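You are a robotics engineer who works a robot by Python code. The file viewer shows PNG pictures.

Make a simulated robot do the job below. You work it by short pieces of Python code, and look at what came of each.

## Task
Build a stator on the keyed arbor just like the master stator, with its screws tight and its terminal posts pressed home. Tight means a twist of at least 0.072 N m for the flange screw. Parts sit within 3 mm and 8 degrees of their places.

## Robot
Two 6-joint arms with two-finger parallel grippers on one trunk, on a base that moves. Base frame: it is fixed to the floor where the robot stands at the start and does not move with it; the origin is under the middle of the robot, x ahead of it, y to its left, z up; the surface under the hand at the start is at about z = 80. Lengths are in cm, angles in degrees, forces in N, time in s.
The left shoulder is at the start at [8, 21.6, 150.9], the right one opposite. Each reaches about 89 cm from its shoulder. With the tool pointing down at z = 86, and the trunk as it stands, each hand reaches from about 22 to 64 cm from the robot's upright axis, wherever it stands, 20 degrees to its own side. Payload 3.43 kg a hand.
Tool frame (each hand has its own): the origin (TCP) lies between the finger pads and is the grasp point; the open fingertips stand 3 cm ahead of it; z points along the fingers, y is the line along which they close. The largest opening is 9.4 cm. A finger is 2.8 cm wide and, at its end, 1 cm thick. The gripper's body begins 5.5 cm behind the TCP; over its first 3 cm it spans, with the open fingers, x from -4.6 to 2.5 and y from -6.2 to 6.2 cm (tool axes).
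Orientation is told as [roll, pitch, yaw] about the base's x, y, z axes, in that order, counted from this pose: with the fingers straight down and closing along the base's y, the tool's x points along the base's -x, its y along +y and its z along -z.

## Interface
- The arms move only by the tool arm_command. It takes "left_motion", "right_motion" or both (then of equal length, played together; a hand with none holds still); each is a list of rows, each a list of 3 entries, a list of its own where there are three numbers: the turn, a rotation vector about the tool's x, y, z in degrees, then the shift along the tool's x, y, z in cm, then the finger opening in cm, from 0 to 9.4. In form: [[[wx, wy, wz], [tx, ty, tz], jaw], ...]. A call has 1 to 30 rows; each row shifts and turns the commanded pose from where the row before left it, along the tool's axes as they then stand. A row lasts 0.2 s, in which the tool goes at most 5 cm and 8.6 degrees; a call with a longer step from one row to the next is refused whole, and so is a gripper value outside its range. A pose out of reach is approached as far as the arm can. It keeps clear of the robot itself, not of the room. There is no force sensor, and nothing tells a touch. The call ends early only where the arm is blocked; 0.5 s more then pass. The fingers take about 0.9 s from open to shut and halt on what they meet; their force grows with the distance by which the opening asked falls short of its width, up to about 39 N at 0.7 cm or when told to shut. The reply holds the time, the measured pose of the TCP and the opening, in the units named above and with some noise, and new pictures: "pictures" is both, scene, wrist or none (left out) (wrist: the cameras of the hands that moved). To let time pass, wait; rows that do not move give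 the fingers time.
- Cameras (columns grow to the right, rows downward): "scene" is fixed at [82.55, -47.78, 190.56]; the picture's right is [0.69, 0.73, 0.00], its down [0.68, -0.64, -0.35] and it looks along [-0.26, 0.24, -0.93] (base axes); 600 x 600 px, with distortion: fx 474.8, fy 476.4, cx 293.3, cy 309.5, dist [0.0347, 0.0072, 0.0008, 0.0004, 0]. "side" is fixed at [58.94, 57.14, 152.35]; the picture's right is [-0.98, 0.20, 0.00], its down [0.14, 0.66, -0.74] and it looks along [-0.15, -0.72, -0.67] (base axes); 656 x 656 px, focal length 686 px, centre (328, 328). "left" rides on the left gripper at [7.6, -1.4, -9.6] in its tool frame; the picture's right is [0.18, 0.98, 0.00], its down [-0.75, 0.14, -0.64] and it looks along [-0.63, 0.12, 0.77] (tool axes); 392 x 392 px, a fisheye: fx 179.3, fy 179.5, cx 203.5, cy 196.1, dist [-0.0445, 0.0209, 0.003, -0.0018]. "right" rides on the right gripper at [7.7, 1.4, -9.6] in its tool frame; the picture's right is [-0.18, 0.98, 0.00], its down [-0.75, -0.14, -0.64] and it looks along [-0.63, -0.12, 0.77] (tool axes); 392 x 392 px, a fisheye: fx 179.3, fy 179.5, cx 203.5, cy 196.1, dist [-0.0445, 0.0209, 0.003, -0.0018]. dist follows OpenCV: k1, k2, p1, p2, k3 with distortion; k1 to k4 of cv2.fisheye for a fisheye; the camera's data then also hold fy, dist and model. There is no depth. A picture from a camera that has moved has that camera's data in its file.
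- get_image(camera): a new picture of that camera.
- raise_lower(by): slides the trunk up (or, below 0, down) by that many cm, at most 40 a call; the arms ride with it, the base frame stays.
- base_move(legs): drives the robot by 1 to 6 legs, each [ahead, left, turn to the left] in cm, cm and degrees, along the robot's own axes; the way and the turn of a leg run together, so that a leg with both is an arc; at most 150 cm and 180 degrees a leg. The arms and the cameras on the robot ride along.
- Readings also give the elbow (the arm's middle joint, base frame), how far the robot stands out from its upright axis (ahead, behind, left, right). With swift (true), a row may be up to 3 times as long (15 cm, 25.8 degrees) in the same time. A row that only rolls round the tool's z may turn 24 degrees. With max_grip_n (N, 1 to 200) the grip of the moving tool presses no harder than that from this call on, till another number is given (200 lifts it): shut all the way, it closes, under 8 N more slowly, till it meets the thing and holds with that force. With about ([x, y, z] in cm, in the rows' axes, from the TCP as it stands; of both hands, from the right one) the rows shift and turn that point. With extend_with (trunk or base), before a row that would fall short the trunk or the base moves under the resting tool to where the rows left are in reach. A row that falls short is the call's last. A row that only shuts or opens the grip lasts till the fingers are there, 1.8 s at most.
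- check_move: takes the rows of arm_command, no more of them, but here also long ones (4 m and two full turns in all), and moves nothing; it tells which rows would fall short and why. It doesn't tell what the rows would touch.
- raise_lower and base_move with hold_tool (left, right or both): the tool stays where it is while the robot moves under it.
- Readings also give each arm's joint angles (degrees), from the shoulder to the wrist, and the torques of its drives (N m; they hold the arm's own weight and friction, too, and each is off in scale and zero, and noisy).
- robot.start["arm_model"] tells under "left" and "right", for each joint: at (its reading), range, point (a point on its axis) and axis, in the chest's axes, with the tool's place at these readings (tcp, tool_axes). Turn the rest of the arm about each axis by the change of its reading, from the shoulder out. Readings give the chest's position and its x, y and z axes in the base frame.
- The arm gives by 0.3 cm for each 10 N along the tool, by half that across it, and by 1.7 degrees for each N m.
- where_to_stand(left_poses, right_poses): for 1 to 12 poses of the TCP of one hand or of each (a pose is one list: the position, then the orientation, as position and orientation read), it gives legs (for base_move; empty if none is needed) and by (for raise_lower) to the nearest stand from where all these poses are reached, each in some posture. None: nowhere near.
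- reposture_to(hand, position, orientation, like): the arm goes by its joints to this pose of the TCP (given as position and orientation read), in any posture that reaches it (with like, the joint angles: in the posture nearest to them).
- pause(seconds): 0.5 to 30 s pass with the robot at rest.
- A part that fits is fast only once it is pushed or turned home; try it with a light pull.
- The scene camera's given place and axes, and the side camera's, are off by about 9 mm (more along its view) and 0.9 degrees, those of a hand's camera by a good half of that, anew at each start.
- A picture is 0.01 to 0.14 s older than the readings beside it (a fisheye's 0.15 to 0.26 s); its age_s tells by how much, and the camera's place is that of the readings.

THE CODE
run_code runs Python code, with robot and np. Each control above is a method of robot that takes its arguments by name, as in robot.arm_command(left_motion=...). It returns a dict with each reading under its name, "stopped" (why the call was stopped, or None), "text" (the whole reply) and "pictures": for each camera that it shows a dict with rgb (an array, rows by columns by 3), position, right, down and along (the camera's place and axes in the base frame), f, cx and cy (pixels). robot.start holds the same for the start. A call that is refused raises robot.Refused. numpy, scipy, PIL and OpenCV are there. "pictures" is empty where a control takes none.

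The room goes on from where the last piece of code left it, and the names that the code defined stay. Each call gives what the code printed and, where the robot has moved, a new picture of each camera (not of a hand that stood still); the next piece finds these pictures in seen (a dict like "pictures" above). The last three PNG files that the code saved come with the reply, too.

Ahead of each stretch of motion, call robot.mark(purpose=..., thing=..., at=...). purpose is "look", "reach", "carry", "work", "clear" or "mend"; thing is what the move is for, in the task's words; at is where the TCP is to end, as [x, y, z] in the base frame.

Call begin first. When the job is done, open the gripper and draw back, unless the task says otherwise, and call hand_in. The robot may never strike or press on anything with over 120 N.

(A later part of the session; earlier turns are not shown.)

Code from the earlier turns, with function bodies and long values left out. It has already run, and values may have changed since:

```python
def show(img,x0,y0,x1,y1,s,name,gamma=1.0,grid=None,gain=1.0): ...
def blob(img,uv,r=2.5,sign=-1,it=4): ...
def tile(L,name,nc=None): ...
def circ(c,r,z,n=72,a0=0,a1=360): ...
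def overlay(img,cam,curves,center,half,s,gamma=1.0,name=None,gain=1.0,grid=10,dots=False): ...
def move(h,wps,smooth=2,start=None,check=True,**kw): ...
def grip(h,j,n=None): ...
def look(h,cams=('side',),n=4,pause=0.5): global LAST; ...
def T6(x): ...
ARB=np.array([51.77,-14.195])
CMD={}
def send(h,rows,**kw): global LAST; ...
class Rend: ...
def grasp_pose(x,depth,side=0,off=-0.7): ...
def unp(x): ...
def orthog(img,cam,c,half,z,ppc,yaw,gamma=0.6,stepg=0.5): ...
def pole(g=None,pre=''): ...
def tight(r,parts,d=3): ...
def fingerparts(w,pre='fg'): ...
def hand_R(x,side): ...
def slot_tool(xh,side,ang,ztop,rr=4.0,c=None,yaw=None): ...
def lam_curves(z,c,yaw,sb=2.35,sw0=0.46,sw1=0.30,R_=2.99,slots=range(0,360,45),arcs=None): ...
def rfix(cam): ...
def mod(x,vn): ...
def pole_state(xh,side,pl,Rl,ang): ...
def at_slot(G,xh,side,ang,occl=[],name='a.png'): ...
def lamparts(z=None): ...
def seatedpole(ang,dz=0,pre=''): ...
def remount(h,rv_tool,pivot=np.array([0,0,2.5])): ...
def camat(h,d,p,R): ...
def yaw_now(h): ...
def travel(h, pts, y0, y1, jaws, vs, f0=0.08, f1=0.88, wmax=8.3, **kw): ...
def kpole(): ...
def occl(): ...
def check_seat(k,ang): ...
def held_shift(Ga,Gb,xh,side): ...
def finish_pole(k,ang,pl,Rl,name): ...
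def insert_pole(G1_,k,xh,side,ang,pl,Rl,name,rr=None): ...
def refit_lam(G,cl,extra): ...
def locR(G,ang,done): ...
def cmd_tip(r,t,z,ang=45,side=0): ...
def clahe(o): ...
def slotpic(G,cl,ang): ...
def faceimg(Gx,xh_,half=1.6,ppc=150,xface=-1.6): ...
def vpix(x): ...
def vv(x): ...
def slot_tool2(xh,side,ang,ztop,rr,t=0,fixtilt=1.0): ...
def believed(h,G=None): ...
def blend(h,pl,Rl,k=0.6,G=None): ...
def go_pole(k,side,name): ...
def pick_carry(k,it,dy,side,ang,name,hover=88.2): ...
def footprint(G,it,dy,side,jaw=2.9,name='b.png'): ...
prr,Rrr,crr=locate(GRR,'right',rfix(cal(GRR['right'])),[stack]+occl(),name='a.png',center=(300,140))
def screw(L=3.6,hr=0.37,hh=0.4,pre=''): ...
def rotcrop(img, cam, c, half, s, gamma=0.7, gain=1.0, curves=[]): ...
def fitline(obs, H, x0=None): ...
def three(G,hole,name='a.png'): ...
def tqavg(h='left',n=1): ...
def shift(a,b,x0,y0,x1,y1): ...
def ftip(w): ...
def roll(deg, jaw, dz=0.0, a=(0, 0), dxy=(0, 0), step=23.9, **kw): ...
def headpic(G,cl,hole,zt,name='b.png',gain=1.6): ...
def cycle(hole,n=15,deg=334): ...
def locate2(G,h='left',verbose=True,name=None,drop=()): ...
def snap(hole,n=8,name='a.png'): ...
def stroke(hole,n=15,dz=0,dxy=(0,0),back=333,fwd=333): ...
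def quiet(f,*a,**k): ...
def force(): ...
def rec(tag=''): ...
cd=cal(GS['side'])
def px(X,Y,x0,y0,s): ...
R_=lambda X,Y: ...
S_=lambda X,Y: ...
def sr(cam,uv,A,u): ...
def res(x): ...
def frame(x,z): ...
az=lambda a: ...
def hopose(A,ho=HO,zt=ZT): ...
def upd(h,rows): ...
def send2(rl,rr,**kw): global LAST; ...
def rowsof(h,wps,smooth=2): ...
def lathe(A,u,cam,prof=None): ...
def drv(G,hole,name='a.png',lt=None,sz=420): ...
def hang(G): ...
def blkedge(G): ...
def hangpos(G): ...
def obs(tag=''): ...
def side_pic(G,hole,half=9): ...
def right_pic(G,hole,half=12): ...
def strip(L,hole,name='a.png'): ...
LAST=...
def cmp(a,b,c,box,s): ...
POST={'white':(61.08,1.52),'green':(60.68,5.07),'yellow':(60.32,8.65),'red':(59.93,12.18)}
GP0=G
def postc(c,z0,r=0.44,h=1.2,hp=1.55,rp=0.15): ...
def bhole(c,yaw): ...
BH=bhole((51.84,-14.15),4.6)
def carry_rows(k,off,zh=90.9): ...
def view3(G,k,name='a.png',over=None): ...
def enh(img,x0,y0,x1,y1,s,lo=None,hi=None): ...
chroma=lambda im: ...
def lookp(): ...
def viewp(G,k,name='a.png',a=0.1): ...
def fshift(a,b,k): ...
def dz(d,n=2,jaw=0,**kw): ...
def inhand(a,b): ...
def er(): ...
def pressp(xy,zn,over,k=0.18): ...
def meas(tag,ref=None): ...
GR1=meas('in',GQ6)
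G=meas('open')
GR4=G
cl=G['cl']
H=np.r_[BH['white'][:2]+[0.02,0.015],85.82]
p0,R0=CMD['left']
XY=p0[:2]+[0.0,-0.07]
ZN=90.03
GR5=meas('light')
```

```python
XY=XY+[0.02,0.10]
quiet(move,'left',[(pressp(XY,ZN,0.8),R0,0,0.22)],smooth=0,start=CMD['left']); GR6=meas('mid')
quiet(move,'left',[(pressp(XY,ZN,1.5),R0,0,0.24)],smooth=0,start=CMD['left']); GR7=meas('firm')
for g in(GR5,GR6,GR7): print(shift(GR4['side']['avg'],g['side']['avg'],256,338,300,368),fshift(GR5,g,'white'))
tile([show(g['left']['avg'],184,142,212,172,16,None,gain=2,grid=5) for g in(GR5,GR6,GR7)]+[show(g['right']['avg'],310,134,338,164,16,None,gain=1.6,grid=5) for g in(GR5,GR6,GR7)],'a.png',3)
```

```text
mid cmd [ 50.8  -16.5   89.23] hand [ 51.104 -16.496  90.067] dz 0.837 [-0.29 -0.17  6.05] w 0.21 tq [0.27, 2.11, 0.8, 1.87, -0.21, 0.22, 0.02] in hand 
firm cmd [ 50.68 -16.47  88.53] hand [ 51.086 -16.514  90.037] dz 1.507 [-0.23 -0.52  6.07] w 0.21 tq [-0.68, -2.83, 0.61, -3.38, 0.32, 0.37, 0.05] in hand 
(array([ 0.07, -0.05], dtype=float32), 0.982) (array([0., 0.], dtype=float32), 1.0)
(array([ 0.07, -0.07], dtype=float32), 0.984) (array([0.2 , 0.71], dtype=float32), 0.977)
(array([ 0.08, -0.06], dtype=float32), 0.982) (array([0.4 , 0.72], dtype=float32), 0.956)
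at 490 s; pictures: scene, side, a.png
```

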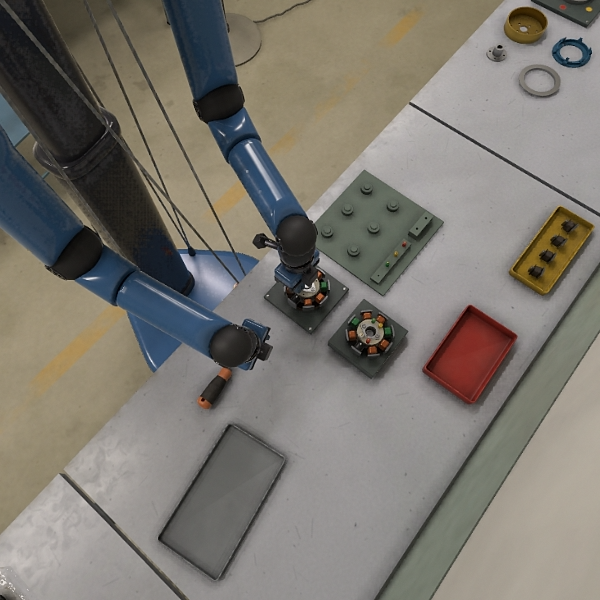

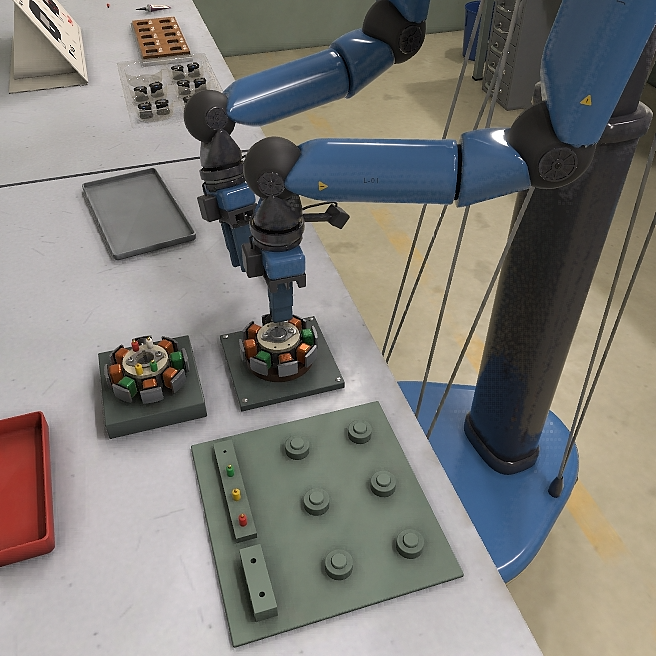

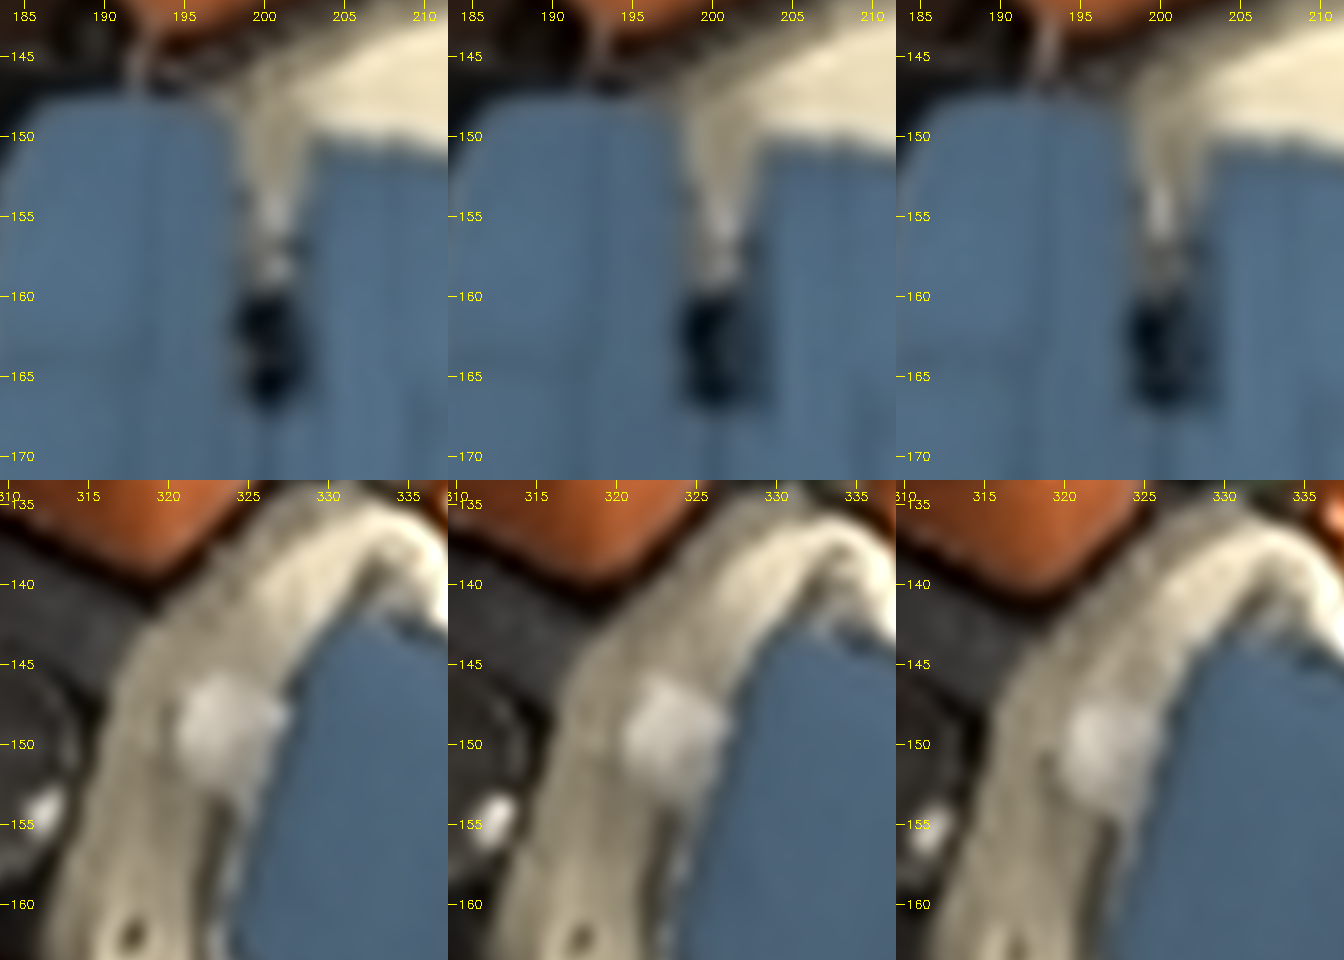

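```python
quiet(move,'left',[(np.r_[XY,89.95],R0,0,0.4),(np.r_[XY,90.16],R0,0,0.11)],smooth=0,start=CMD['left']); GR8=meas('pull1')
def postup(a,b,k):
    u=crr.proj(BH[k]).round().astype(int)
    s1=shift(a['right']['avg'],b['right']['avg'],u[0]-3,u[1]-4,u[0]+5,u[1]+8); s0=shift(a['right']['avg'],b['right']['avg'],283,120,312,180); return s1,s0
print(postup(GR5,GR8,'white'),postup(GR5,GR7,'white'),postup(GR5,GR6,'white'))
tile([show(g['left']['avg'],184,142,212,172,16,None,gain=2,grid=5) for g in(GR5,GR7,GR8)]+[show(g['right']['avg'],310,134,338,164,16,None,gain=1.6,grid=5) for g in(GR5,GR7,GR8)],'a.png',3)
```

```text
pull1 cmd [ 50.94 -16.54  90.16] hand [ 51.119 -16.491  90.062] dz -0.098 [-0.24  0.2   6.14] w 0.21 tq [0.28, 10.07, 0.8, 8.6, -0.24, 0.09, 0.02] in hand 
((array([ 0.05, -0.23], dtype=float32), 0.965), (array([ 0.05, -0.3 ], dtype=float32), 0.985)) ((array([-0.85,  1.31], dtype=float32), 0.961), (array([-0.56,  1.1 ], dtype=float32), 0.983)) ((array([-0.04,  0.33], dtype=float32), 0.976), (array([-0.05,  0.65], dtype=float32), 0.982))
at 491 s; pictures: scene, side, a.png
```

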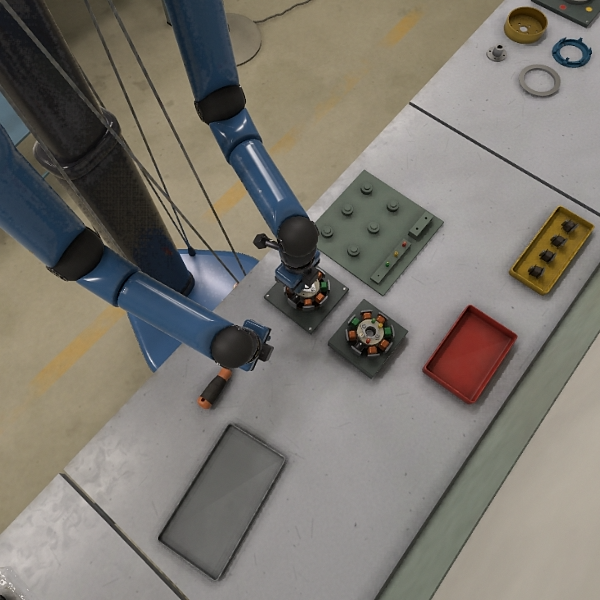

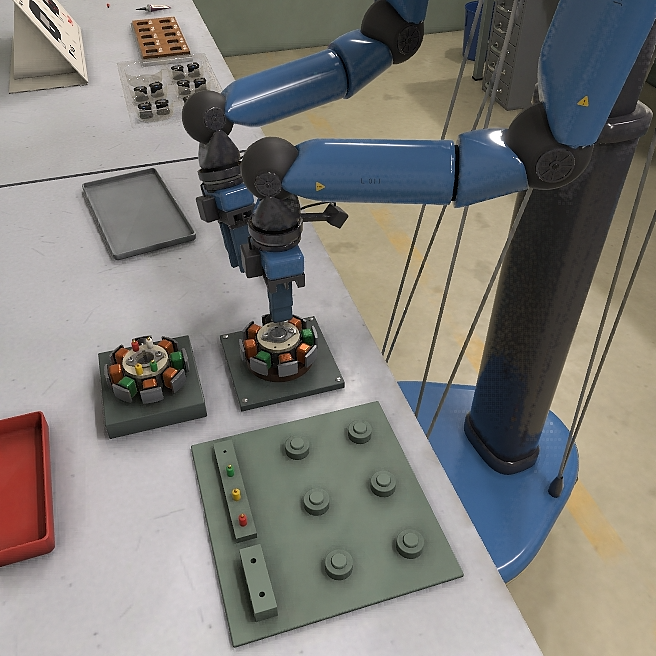

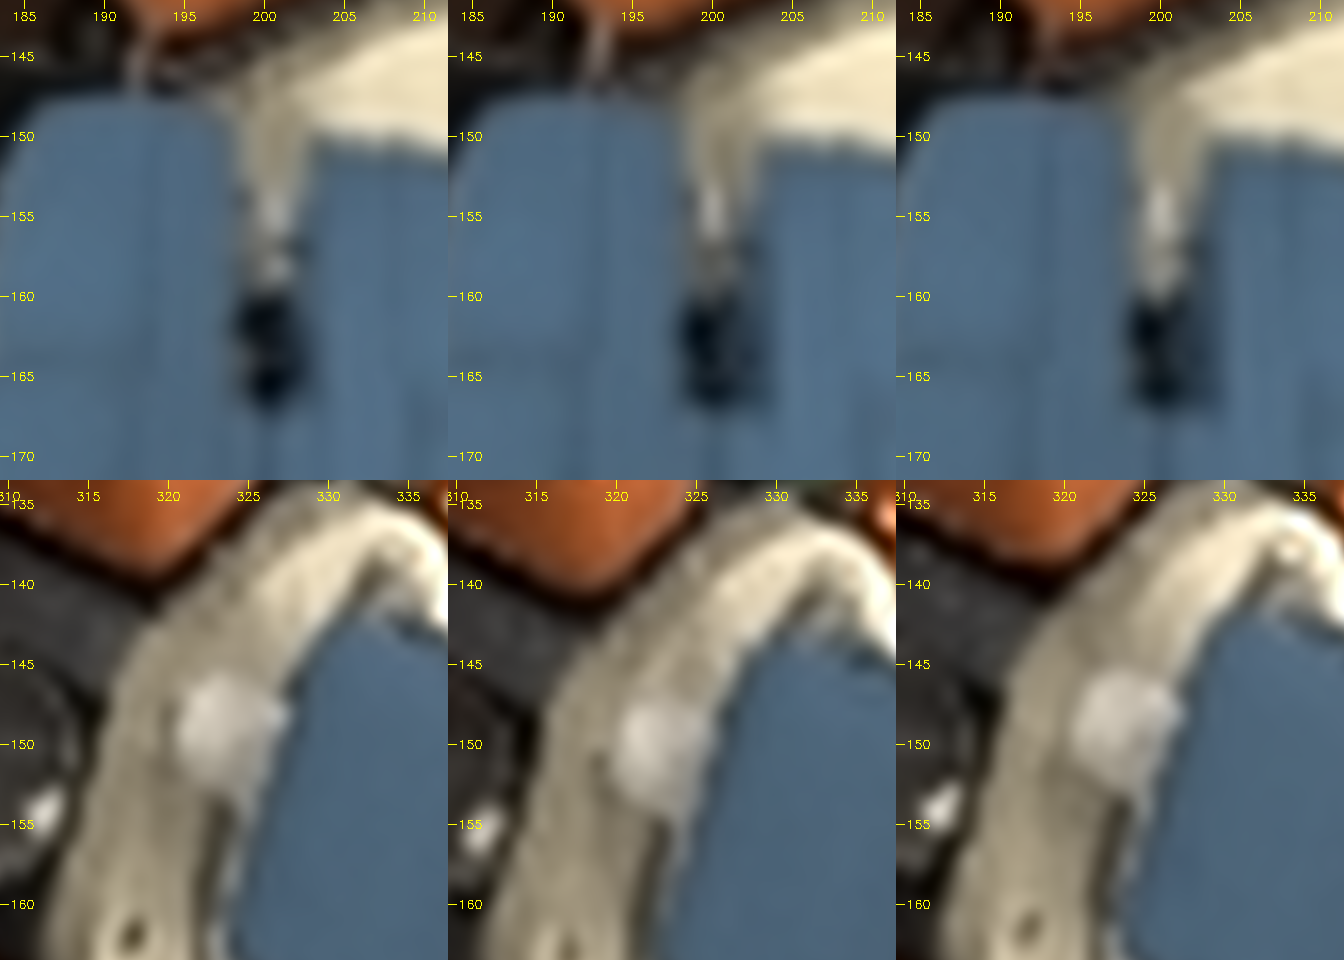

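```python
quiet(move,'left',[(np.r_[XY+[0.02,0],90.32],R0,0,0.09)],smooth=0,start=CMD['left']); GR9=meas('pull2')
print(postup(GR5,GR9,'white'),shift(GR4['side']['avg'],GR9['side']['avg'],256,338,300,368))
tile([show(g['left']['avg'],184,142,212,172,16,None,gain=2,grid=5) for g in(GR8,GR9)]+[show(g['right']['avg'],310,134,338,164,16,None,gain=1.6,grid=5) for g in(GR8,GR9)],'a.png',4)
```

```text
pull2 cmd [ 50.96 -16.54  90.32] hand [ 51.156 -16.46   90.318] dz -0.002 [-0.2   0.16  6.09] w 0.21 tq [0.03, 8.48, 0.83, 7.55, -0.1, 0.15, 0.01] in hand 
((array([1.65, 1.1 ], dtype=float32), 0.871), (array([ 0.14, -0.18], dtype=float32), 0.99)) (array([0.03, 0.01], dtype=float32), 0.984)
at 492 s; pictures: scene, side, a.png
```

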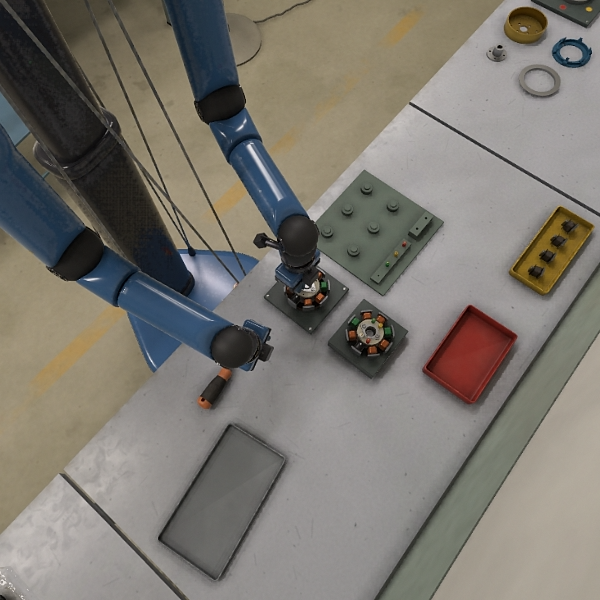

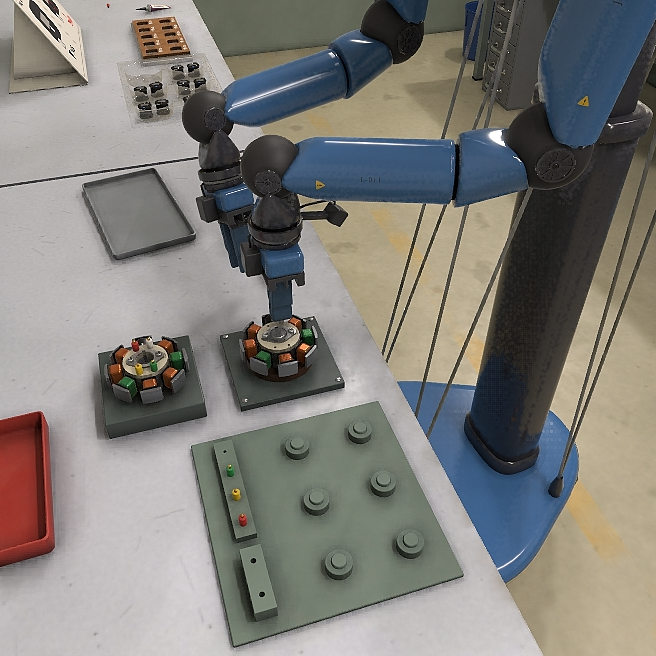

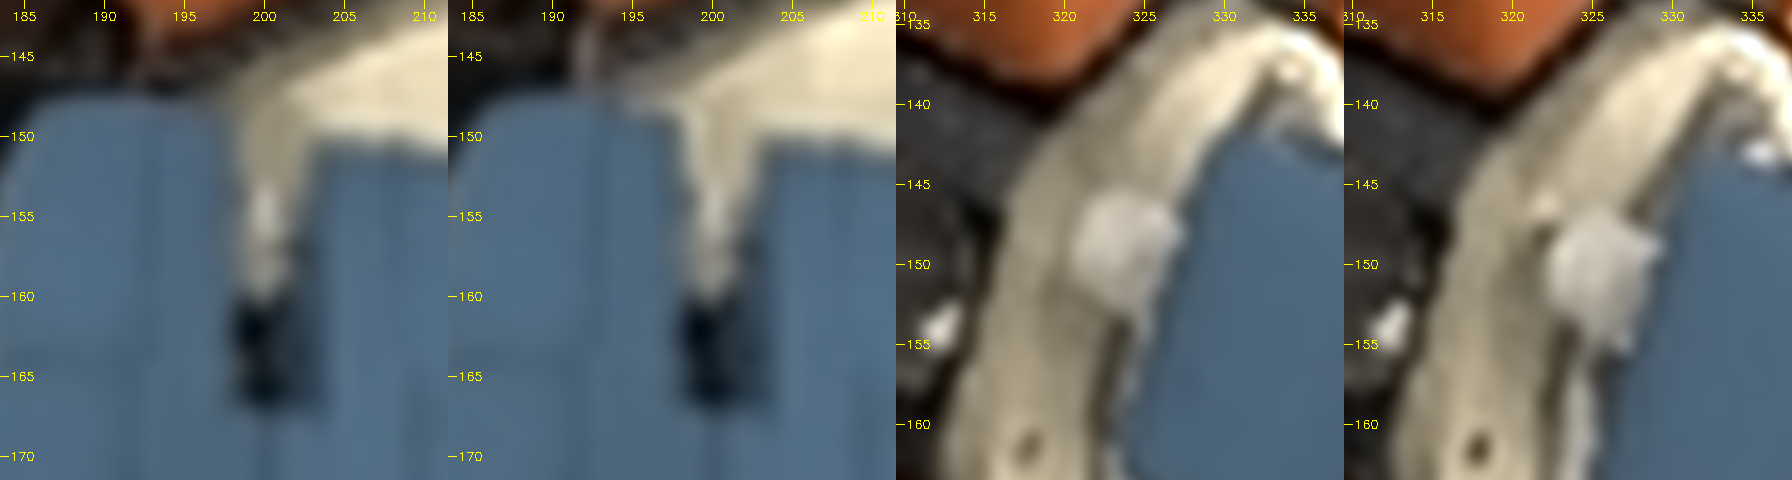

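```python
XY=np.array([50.94,-16.55]); ZN=90.06
quiet(move,'left',[(np.r_[XY,90.95],R0,0,0.32),(np.r_[XY,90.95],R0,0,0.32),(np.r_[XY,ZN+0.1],R0,0,0.27)],smooth=0,start=CMD['left']); GS1=meas('in')
assert abs(GS1['pl'][2]-GS1['cmd'][2])<0.15
quiet(move,'left',[(np.r_[XY,ZN],R0,0,0.2),(pressp(XY,ZN,0.8),R0,0,0.28)],smooth=0,start=CMD['left']); GS2=meas('press')
quiet(move,'left',[(np.r_[XY,ZN-0.08],R0,0,0.4),(np.r_[XY,ZN+0.09],R0,0,0.09)],smooth=0,start=CMD['left']); GS3=meas('pull')
print(postup(GR8,GS3,'white'),postup(GR8,GS1,'white'))
```

```text
in cmd [ 50.94 -16.55  90.16] hand [ 51.101 -16.429  90.135] dz -0.025 [-0.21  0.07  6.12] w 0.21 tq [-0.1, 7.95, 0.62, 7.54, -0.15, 0.0, 0.03] in hand 
press cmd [ 50.8  -16.51  89.26] hand [ 50.852 -16.541  90.05 ] dz 0.79 [-0.1  -0.29  6.15] w 0.21 tq [-0.48, 2.26, 0.82, 1.96, 0.22, -0.01, 0.02] in hand 
pull cmd [ 50.94 -16.55  90.15] hand [ 51.113 -16.503  90.043] dz -0.107 [-0.1   0.17  6.09] w 0.21 tq [0.16, 9.86, 0.83, 8.26, -0.12, 0.08, 0.02] in hand 
((array([0.12, 0.06], dtype=float32), 0.972), (array([0.13, 0.06], dtype=float32), 0.987)) ((array([0.87, 0.56], dtype=float32), 0.913), (array([0.12, 0.26], dtype=float32), 0.986))
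at 497 s; pictures: scene, side
```

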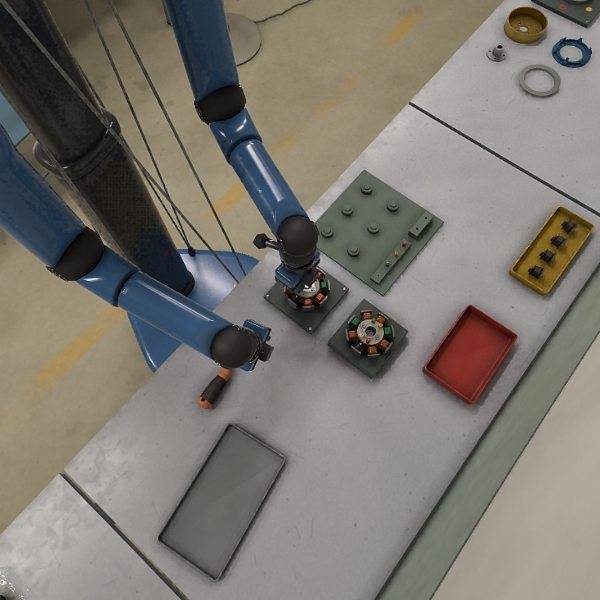

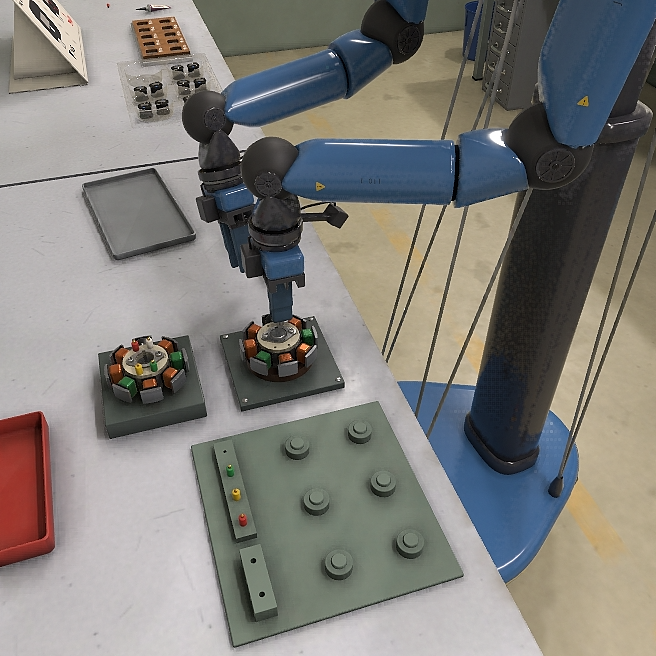

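```python
def reach_post(k,zg=85.37,off=(0.03,0.0)):
    p0,R0=CMD['left']; pg=np.r_[np.array(POST[k])+off,zg]; d=pg-p0; d[2]=0; d/=np.linalg.norm(d)
    robot.mark(purpose='clear',thing='terminal post',at=np.r_[p0[:2],91.2].tolist())
    quiet(grip,'left',1.45)
    robot.mark(purpose='reach',thing=k+' terminal post',at=pg.tolist())
    move('left',[(np.r_[p0[:2],91.3],R0,1.45,0.9),(np.r_[(p0+3*d)[:2],92.3],R0,2.0,2.4),(np.r_[(pg-6*d)[:2],91.8],R0,2.0,3.6),(np.r_[(pg-0.8*d)[:2],89.0],R0,2.0,2.8),(pg+[0,0,2.0],R0,2.0,1.8),(pg,R0,2.0,1.0)],smooth=2,start=CMD['left'])
    G=look('left',('side',),n=10,pause=0); G['cmd']=CMD['left'][0].copy()
    s=shift(GP0['left']['avg'],G['left']['avg'],191,153,206,174) if False else None
    tile([show(g['left']['avg'],184,148,212,178,16,None,gain=1.8,grid=5) for g in(GP0,G)]+[overlay(G['side']['avg'],cd,[G['p']+np.array([[1.4,2,1],[1.4,2,3],[-1.4,2,3],[-1.4,2,1]])@G['R'].T],np.r_[POST[k],83]+[0,1,0],20,12,gain=1.6,grid=5)],'a.png',3)
    return G
G=reach_post('green'); GG0=G
tile([overlay(G['side']['avg'],cd,[],np.r_[ARB[:2],86.5],24,16,grid=5),overlay(G['side']['avg'],cd,postc(BH['white'],85.82),np.r_[ARB[:2],86.5],24,16,grid=5)],'b.png')
```

```text
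t 502.0 left pose [60.678  4.946 85.314] [-0.15  0.32  6.  ] read [60.53, 5.1, 85.19] [-0.1, 0.3, 6.1] w 2.02 err [-0.032 -0.124 -0.056]
   q [3.0, 22.6, 0.0, 50.0, 0.1, -72.9, -8.9] tq [0.38, 14.18, 0.8, 7.0, -0.1, 0.12, -0.04] chest [12.56, -29.68, 150.8]
look t 502.0 left [60.678  4.946 85.314] [-0.15  0.32  6.  ] w 2.02 tq [0.38, 14.18, 0.8, 7.0, -0.1, 0.12, -0.04]
at 502 s; pictures: scene, left, side, a.png, b.png
```

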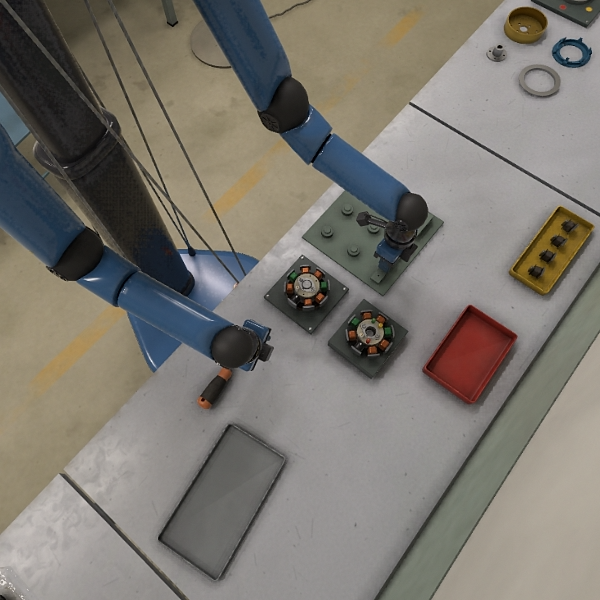

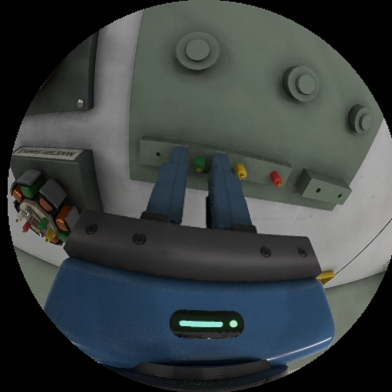

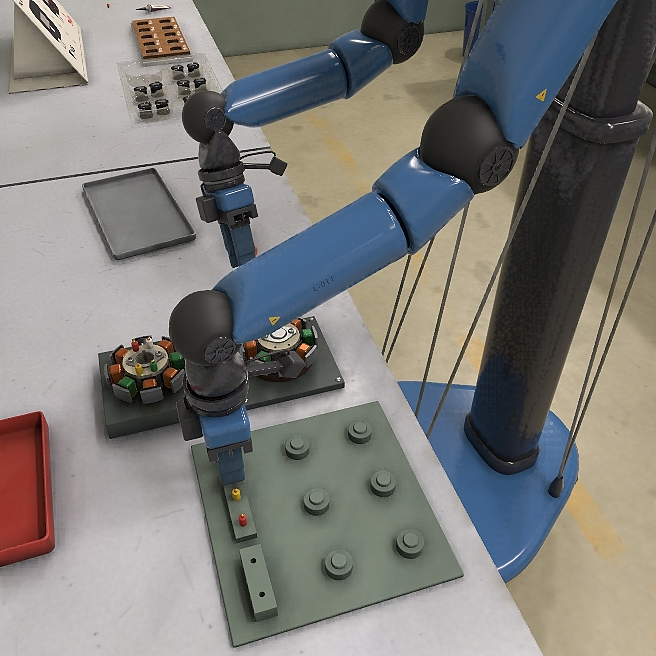

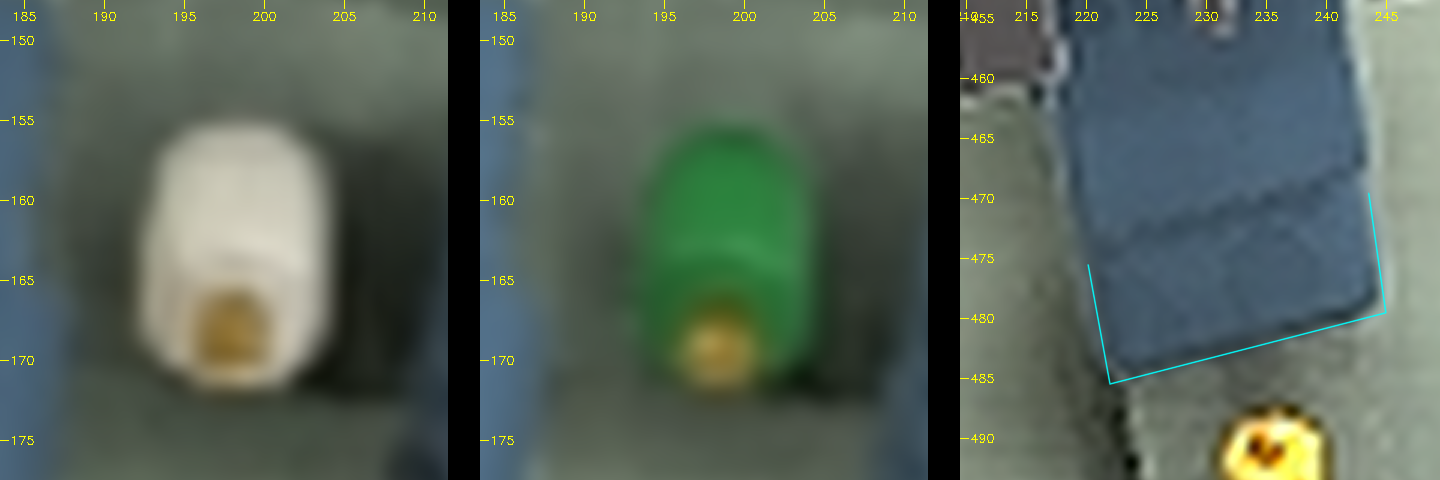

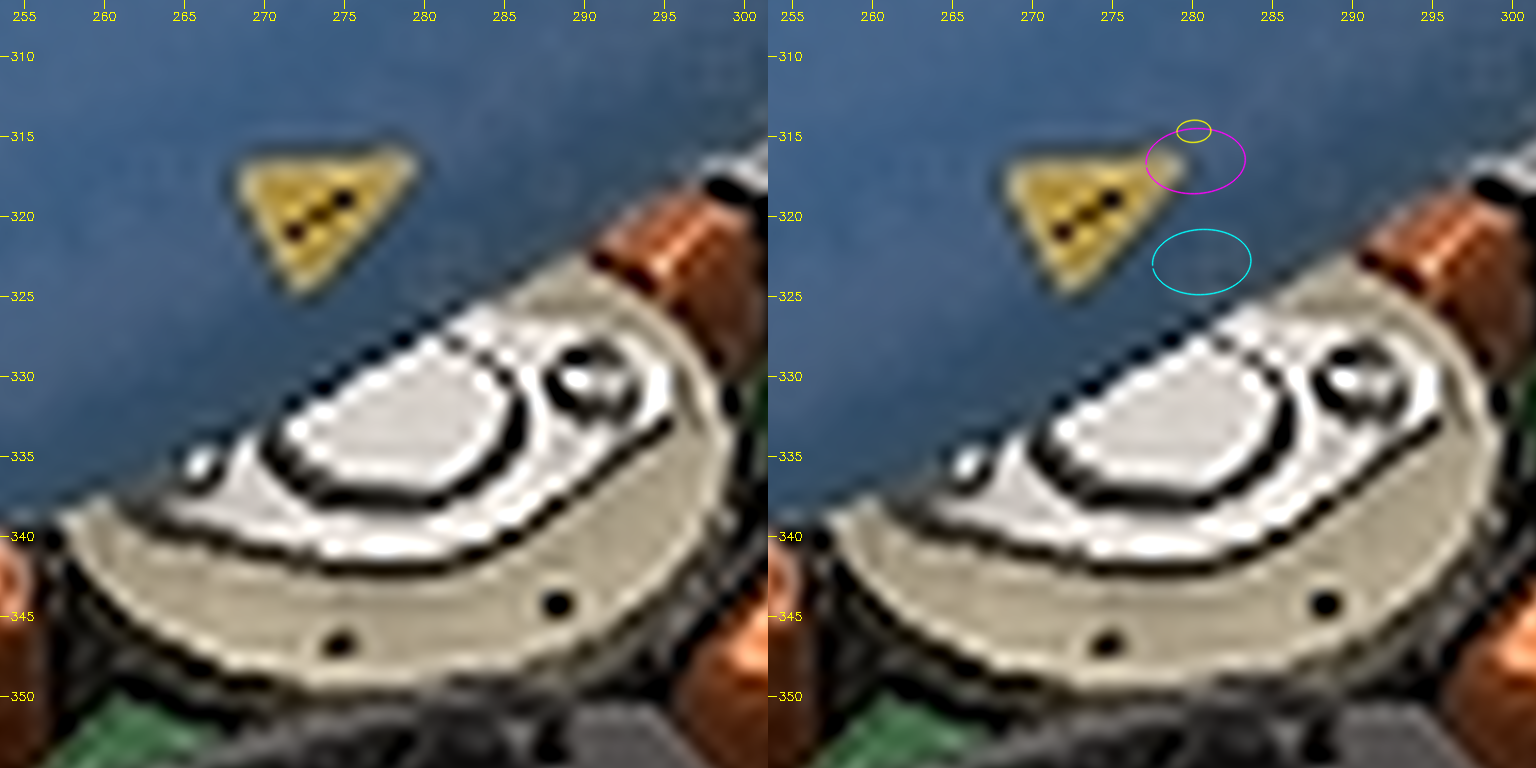

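```python
HT={'white':np.array([51.089,-16.513,85.82]),'green':np.array([50.754,-11.909,85.82]),'yellow':np.array([52.658,-11.786,85.82])}
HT['red']=HT['white']+HT['yellow']-HT['green']
UV0={'white':np.array([280.74,323.06]),'green':np.array([288.08,344.32]),'yellow':np.array([274.55,346.84]),'red':np.array([267.66,325.45])}
def holes_now(G,ks):
    for k in ks:
        uv=blob(G['side']['avg'],UV0[k],1.6); print(k,'moved',(cd.onz(uv,85.82)-cd.onz(UV0[k],85.82))[:2].round(3),uv.round(2))
holes_now(GG0,['green','yellow'])
def fetch(k,a,zb):
    quiet(grip,'left',0,200); print('w',LAST['left_width']); assert 0.6<LAST['left_width']<0.9
    Gp=quiet(look,'left',(),n=10,pause=0)
    p0,R0=CMD['left']; pt=np.r_[HT[k][:2]+[-0.17+a,-0.05],85.82+zb+1.05]; d=pt-p0; d[2]=0; d/=np.linalg.norm(d)
    robot.mark(purpose='carry',thing=k+' terminal post',at=np.r_[HT[k][:2],85.82+zb].tolist())
    quiet(move,'left',[(p0+[0,0,0.5],R0,0,0.5),(p0+[0,0,2.6],R0,0,1.1),(np.r_[(p0+2.5*d)[:2],91.2],R0,0,2.3),(np.r_[(p0+7*d)[:2],92.8],R0,0,3.2),(np.r_[(pt-3*d)[:2],92.8],R0,0,3.4),(pt+[0,0,1.6],R0,0,2.0),(pt,R0,0,0.8)],smooth=2,start=CMD['left'])
    G=meas('hover'); G['pick']=Gp; X=G['pl']+G['Rl']@[a,0,zb]; print('shoulder - hole',(X-HT[k]).round(3)); hoverpic(G,k,a,zb); return G
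def hoverpic(G,k,a,zb):
    H=HT[k]; cl=G['cl']; X=G['pl']+G['Rl']@[a,0,zb]; o=[];o2=[]
    for c,cam,half,g in(('right',crr,12,1.6),('side',cd,12,1.1),('left',cl,14,1.8)):
        o.append(overlay(G[c]['avg'],cam,[],H+[0,0,0.7],half,264/half,gain=g,grid=5))
        o2.append(overlay(G[c]['avg'],cam,postc(X,X[2])+[np.array([X,X-[0,0,0.47]]),circ(H,0.14,H[2])],H+[0,0,0.7],half,264/half,gain=g,grid=5))
    tile(o+o2,'a.png',3)
AG,ZB=0.02,3.62
GG1=fetch('green',AG,ZB); holes_now(GG1,['yellow','red'])
```

```text
green moved [-0.046  0.02 ] [288.43 344.37]
yellow moved [-0.022 -0.006] [274.7  346.79]
w 0.76
hover cmd [ 50.6  -11.96  90.49] hand [ 50.755 -11.901  90.457] dz -0.033 [-0.2   0.39  6.07] w 0.75 tq [0.08, 8.42, 0.93, 7.87, -0.07, 0.04, 0.03] in hand 
shoulder - hole [-0.043 -0.009  1.017]
yellow moved [-0.013 -0.003] [274.64 346.81]
red moved [0.005 0.009] [267.63 325.49]
at 507 s; pictures: scene, left, side, a.png
```

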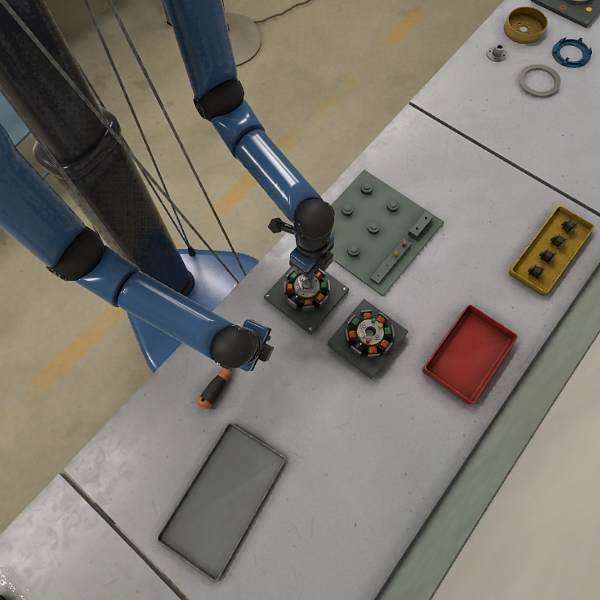

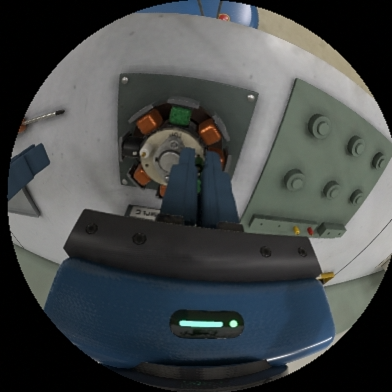

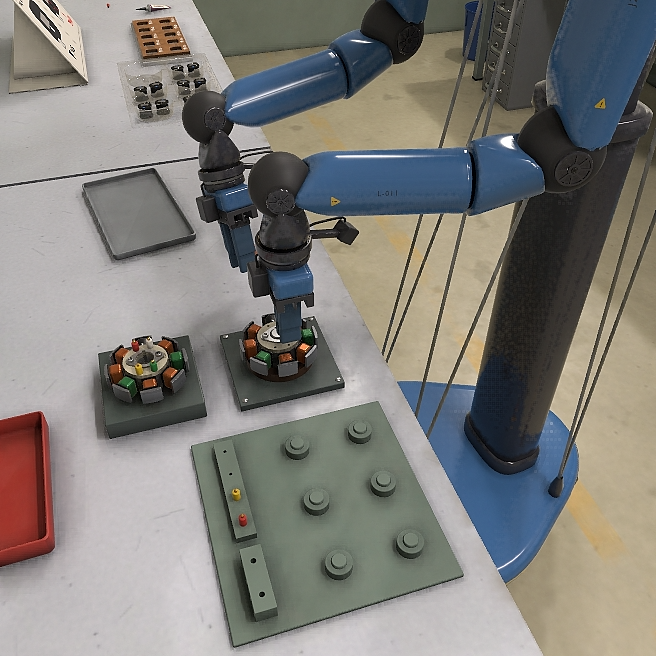

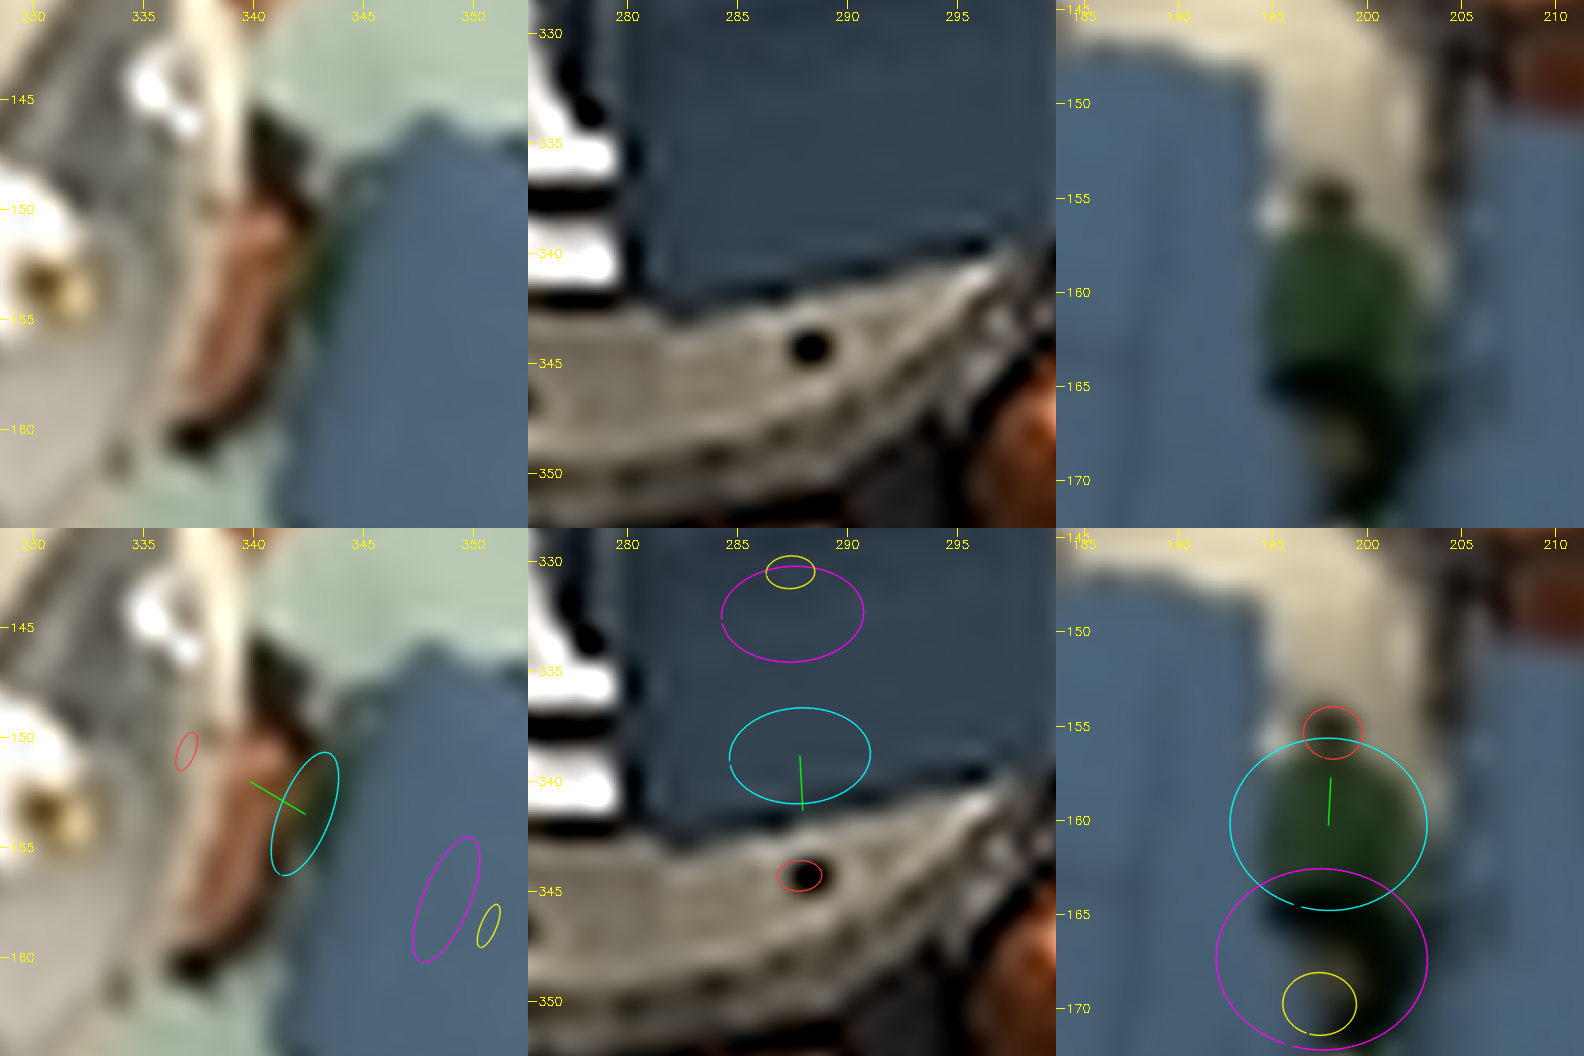

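```python
def seat(k,G,zb,dxy=(0,0)):
    p0,R0=CMD['left']; xy=p0[:2]+dxy; zs=85.82+zb+0.02
    robot.mark(purpose='work',thing=k+' terminal post',at=np.r_[HT[k][:2],zs].tolist())
    quiet(move,'left',[(np.r_[xy,p0[2]-0.25],R0,0,0.25),(np.r_[xy,zs+0.15],R0,0,0.22)],smooth=0,start=CMD['left']); G1=meas('in',G)
    if G1['pl'][2]-G1['cmd'][2]>0.1: print('blocked'); return [G1]
    quiet(move,'left',[(np.r_[xy,zs],R0,0,0.2),(pressp(xy,zs,0.75),R0,0,0.26)],smooth=0,start=CMD['left']); G2=meas('press',G)
    zn=G2['pl'][2]+0.02
    if abs(zn-zs)>0.13: print('seat height off',zn,zs); return [G1,G2]
    quiet(move,'left',[(np.r_[xy,zn-0.08],R0,0,0.4),(np.r_[xy,zn+0.085],R0,0,0.09)],smooth=0,start=CMD['left']); G3=meas('pull',G)
    return [G1,G2,G3]
SG_=seat('green',GG1,ZB,(0.01,0.0))
tile([show(g['left']['avg'],184,146,212,176,14,None,gain=2,grid=5) for g in [GG1]+SG_],'a.png')
```

```text
in cmd [ 50.61 -11.96  89.61] hand [ 50.783 -11.897  89.629] dz 0.019 [-0.15  0.35  6.02] w 0.75 tq [0.09, 7.69, 0.86, 7.89, -0.15, 0.03, 0.04] in hand (array([-0.04, -0.61], dtype=float32), 0.919)
press cmd [ 50.48 -11.94  88.71] hand [ 50.763 -11.927  89.396] dz 0.686 [-0.15  0.05  6.14] w 0.75 tq [-0.56, 3.79, 0.84, 3.34, 0.26, 0.33, 0.04] in hand (array([-0.06, -0.47], dtype=float32), 0.89)
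pull cmd [ 50.61 -11.96  89.5 ] hand [ 50.802 -11.92   89.38 ] dz -0.12 [-0.25  0.44  5.97] w 0.75 tq [0.28, 9.36, 0.68, 8.42, -0.22, 0.14, 0.01] in hand (array([-0.11, -0.47], dtype=float32), 0.882)
at 511 s; pictures: scene, left, side, a.png
```

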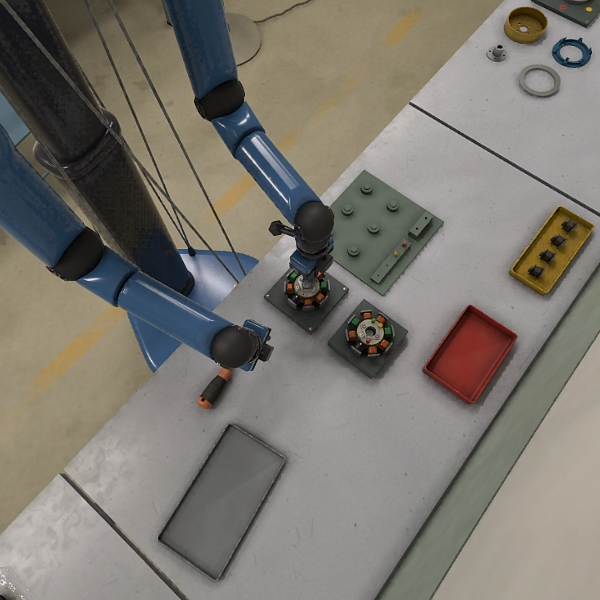

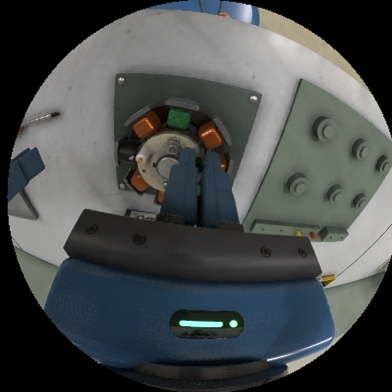

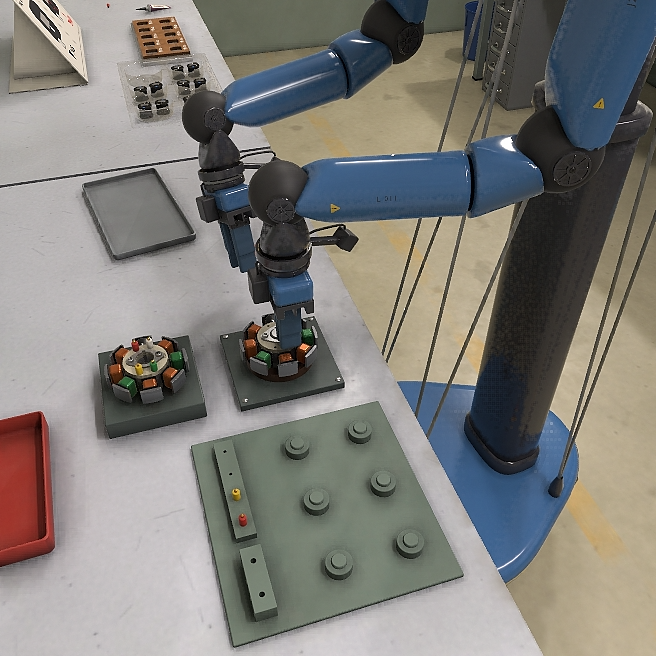

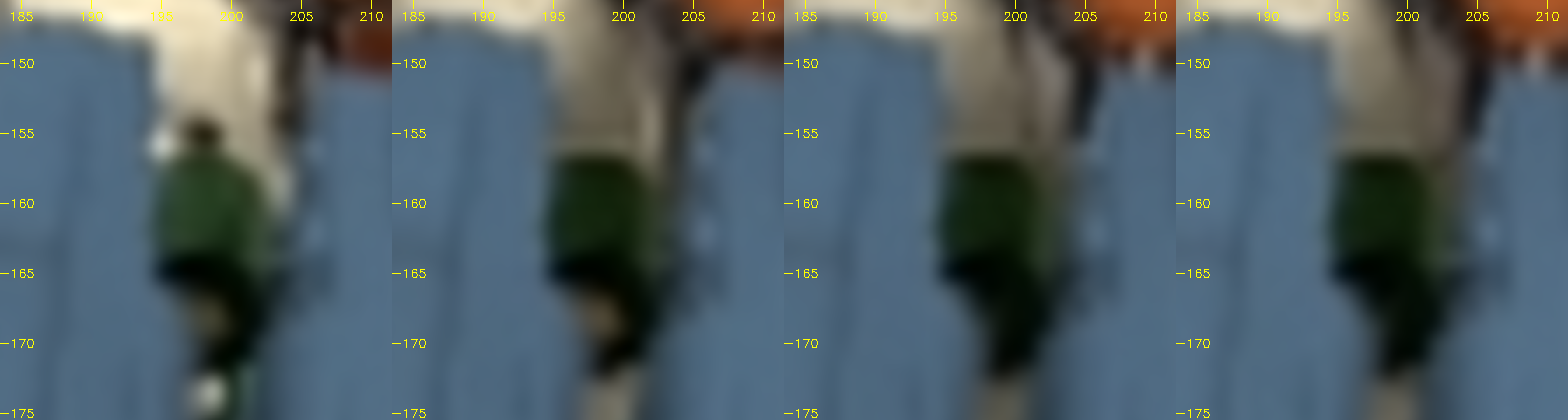

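```python
GY0=reach_post('yellow',zg=85.39,off=(0.23,0.03))
cl=camat('left',GY0['left'],np.zeros(3),np.eye(3))
for a in(0,0.1,0.2,0.3): print(a,cl.proj(np.array([a,0,3.62-1.55])).round(2))
print('pin top white',blob(GP0['left']['avg'][...,0]-GP0['left']['avg'][...,2],(198,168.5),3,1).round(2),'green',blob(GG0['left']['avg'][...,0],(198,169),3,1).round(2))
```

```text
t 515.7 left pose [60.553  8.725 85.211] [-0.29  0.24  6.01] read [60.55, 8.76, 85.2] [-0.2, 0.1, 6.1] w 1.94 err [ 0.003  0.045 -0.179]
   q [7.4, 25.0, 0.0, 46.0, 0.2, -71.3, -13.4] tq [0.12, 14.08, 0.77, 7.29, -0.1, 0.05, 0.05] chest [12.42, -29.75, 150.9]
look t 515.7 left [60.553  8.725 85.211] [-0.29  0.24  6.01] w 1.94 tq [0.12, 14.08, 0.77, 7.29, -0.1, 0.05, 0.05]
0 [197.48 170.09]
0.1 [197.71 169.01]
0.2 [197.93 167.91]
0.3 [198.16 166.81]
pin top white [197.88 168.42] green [198.4  169.54]
at 516 s; pictures: scene, left, side, a.png
```

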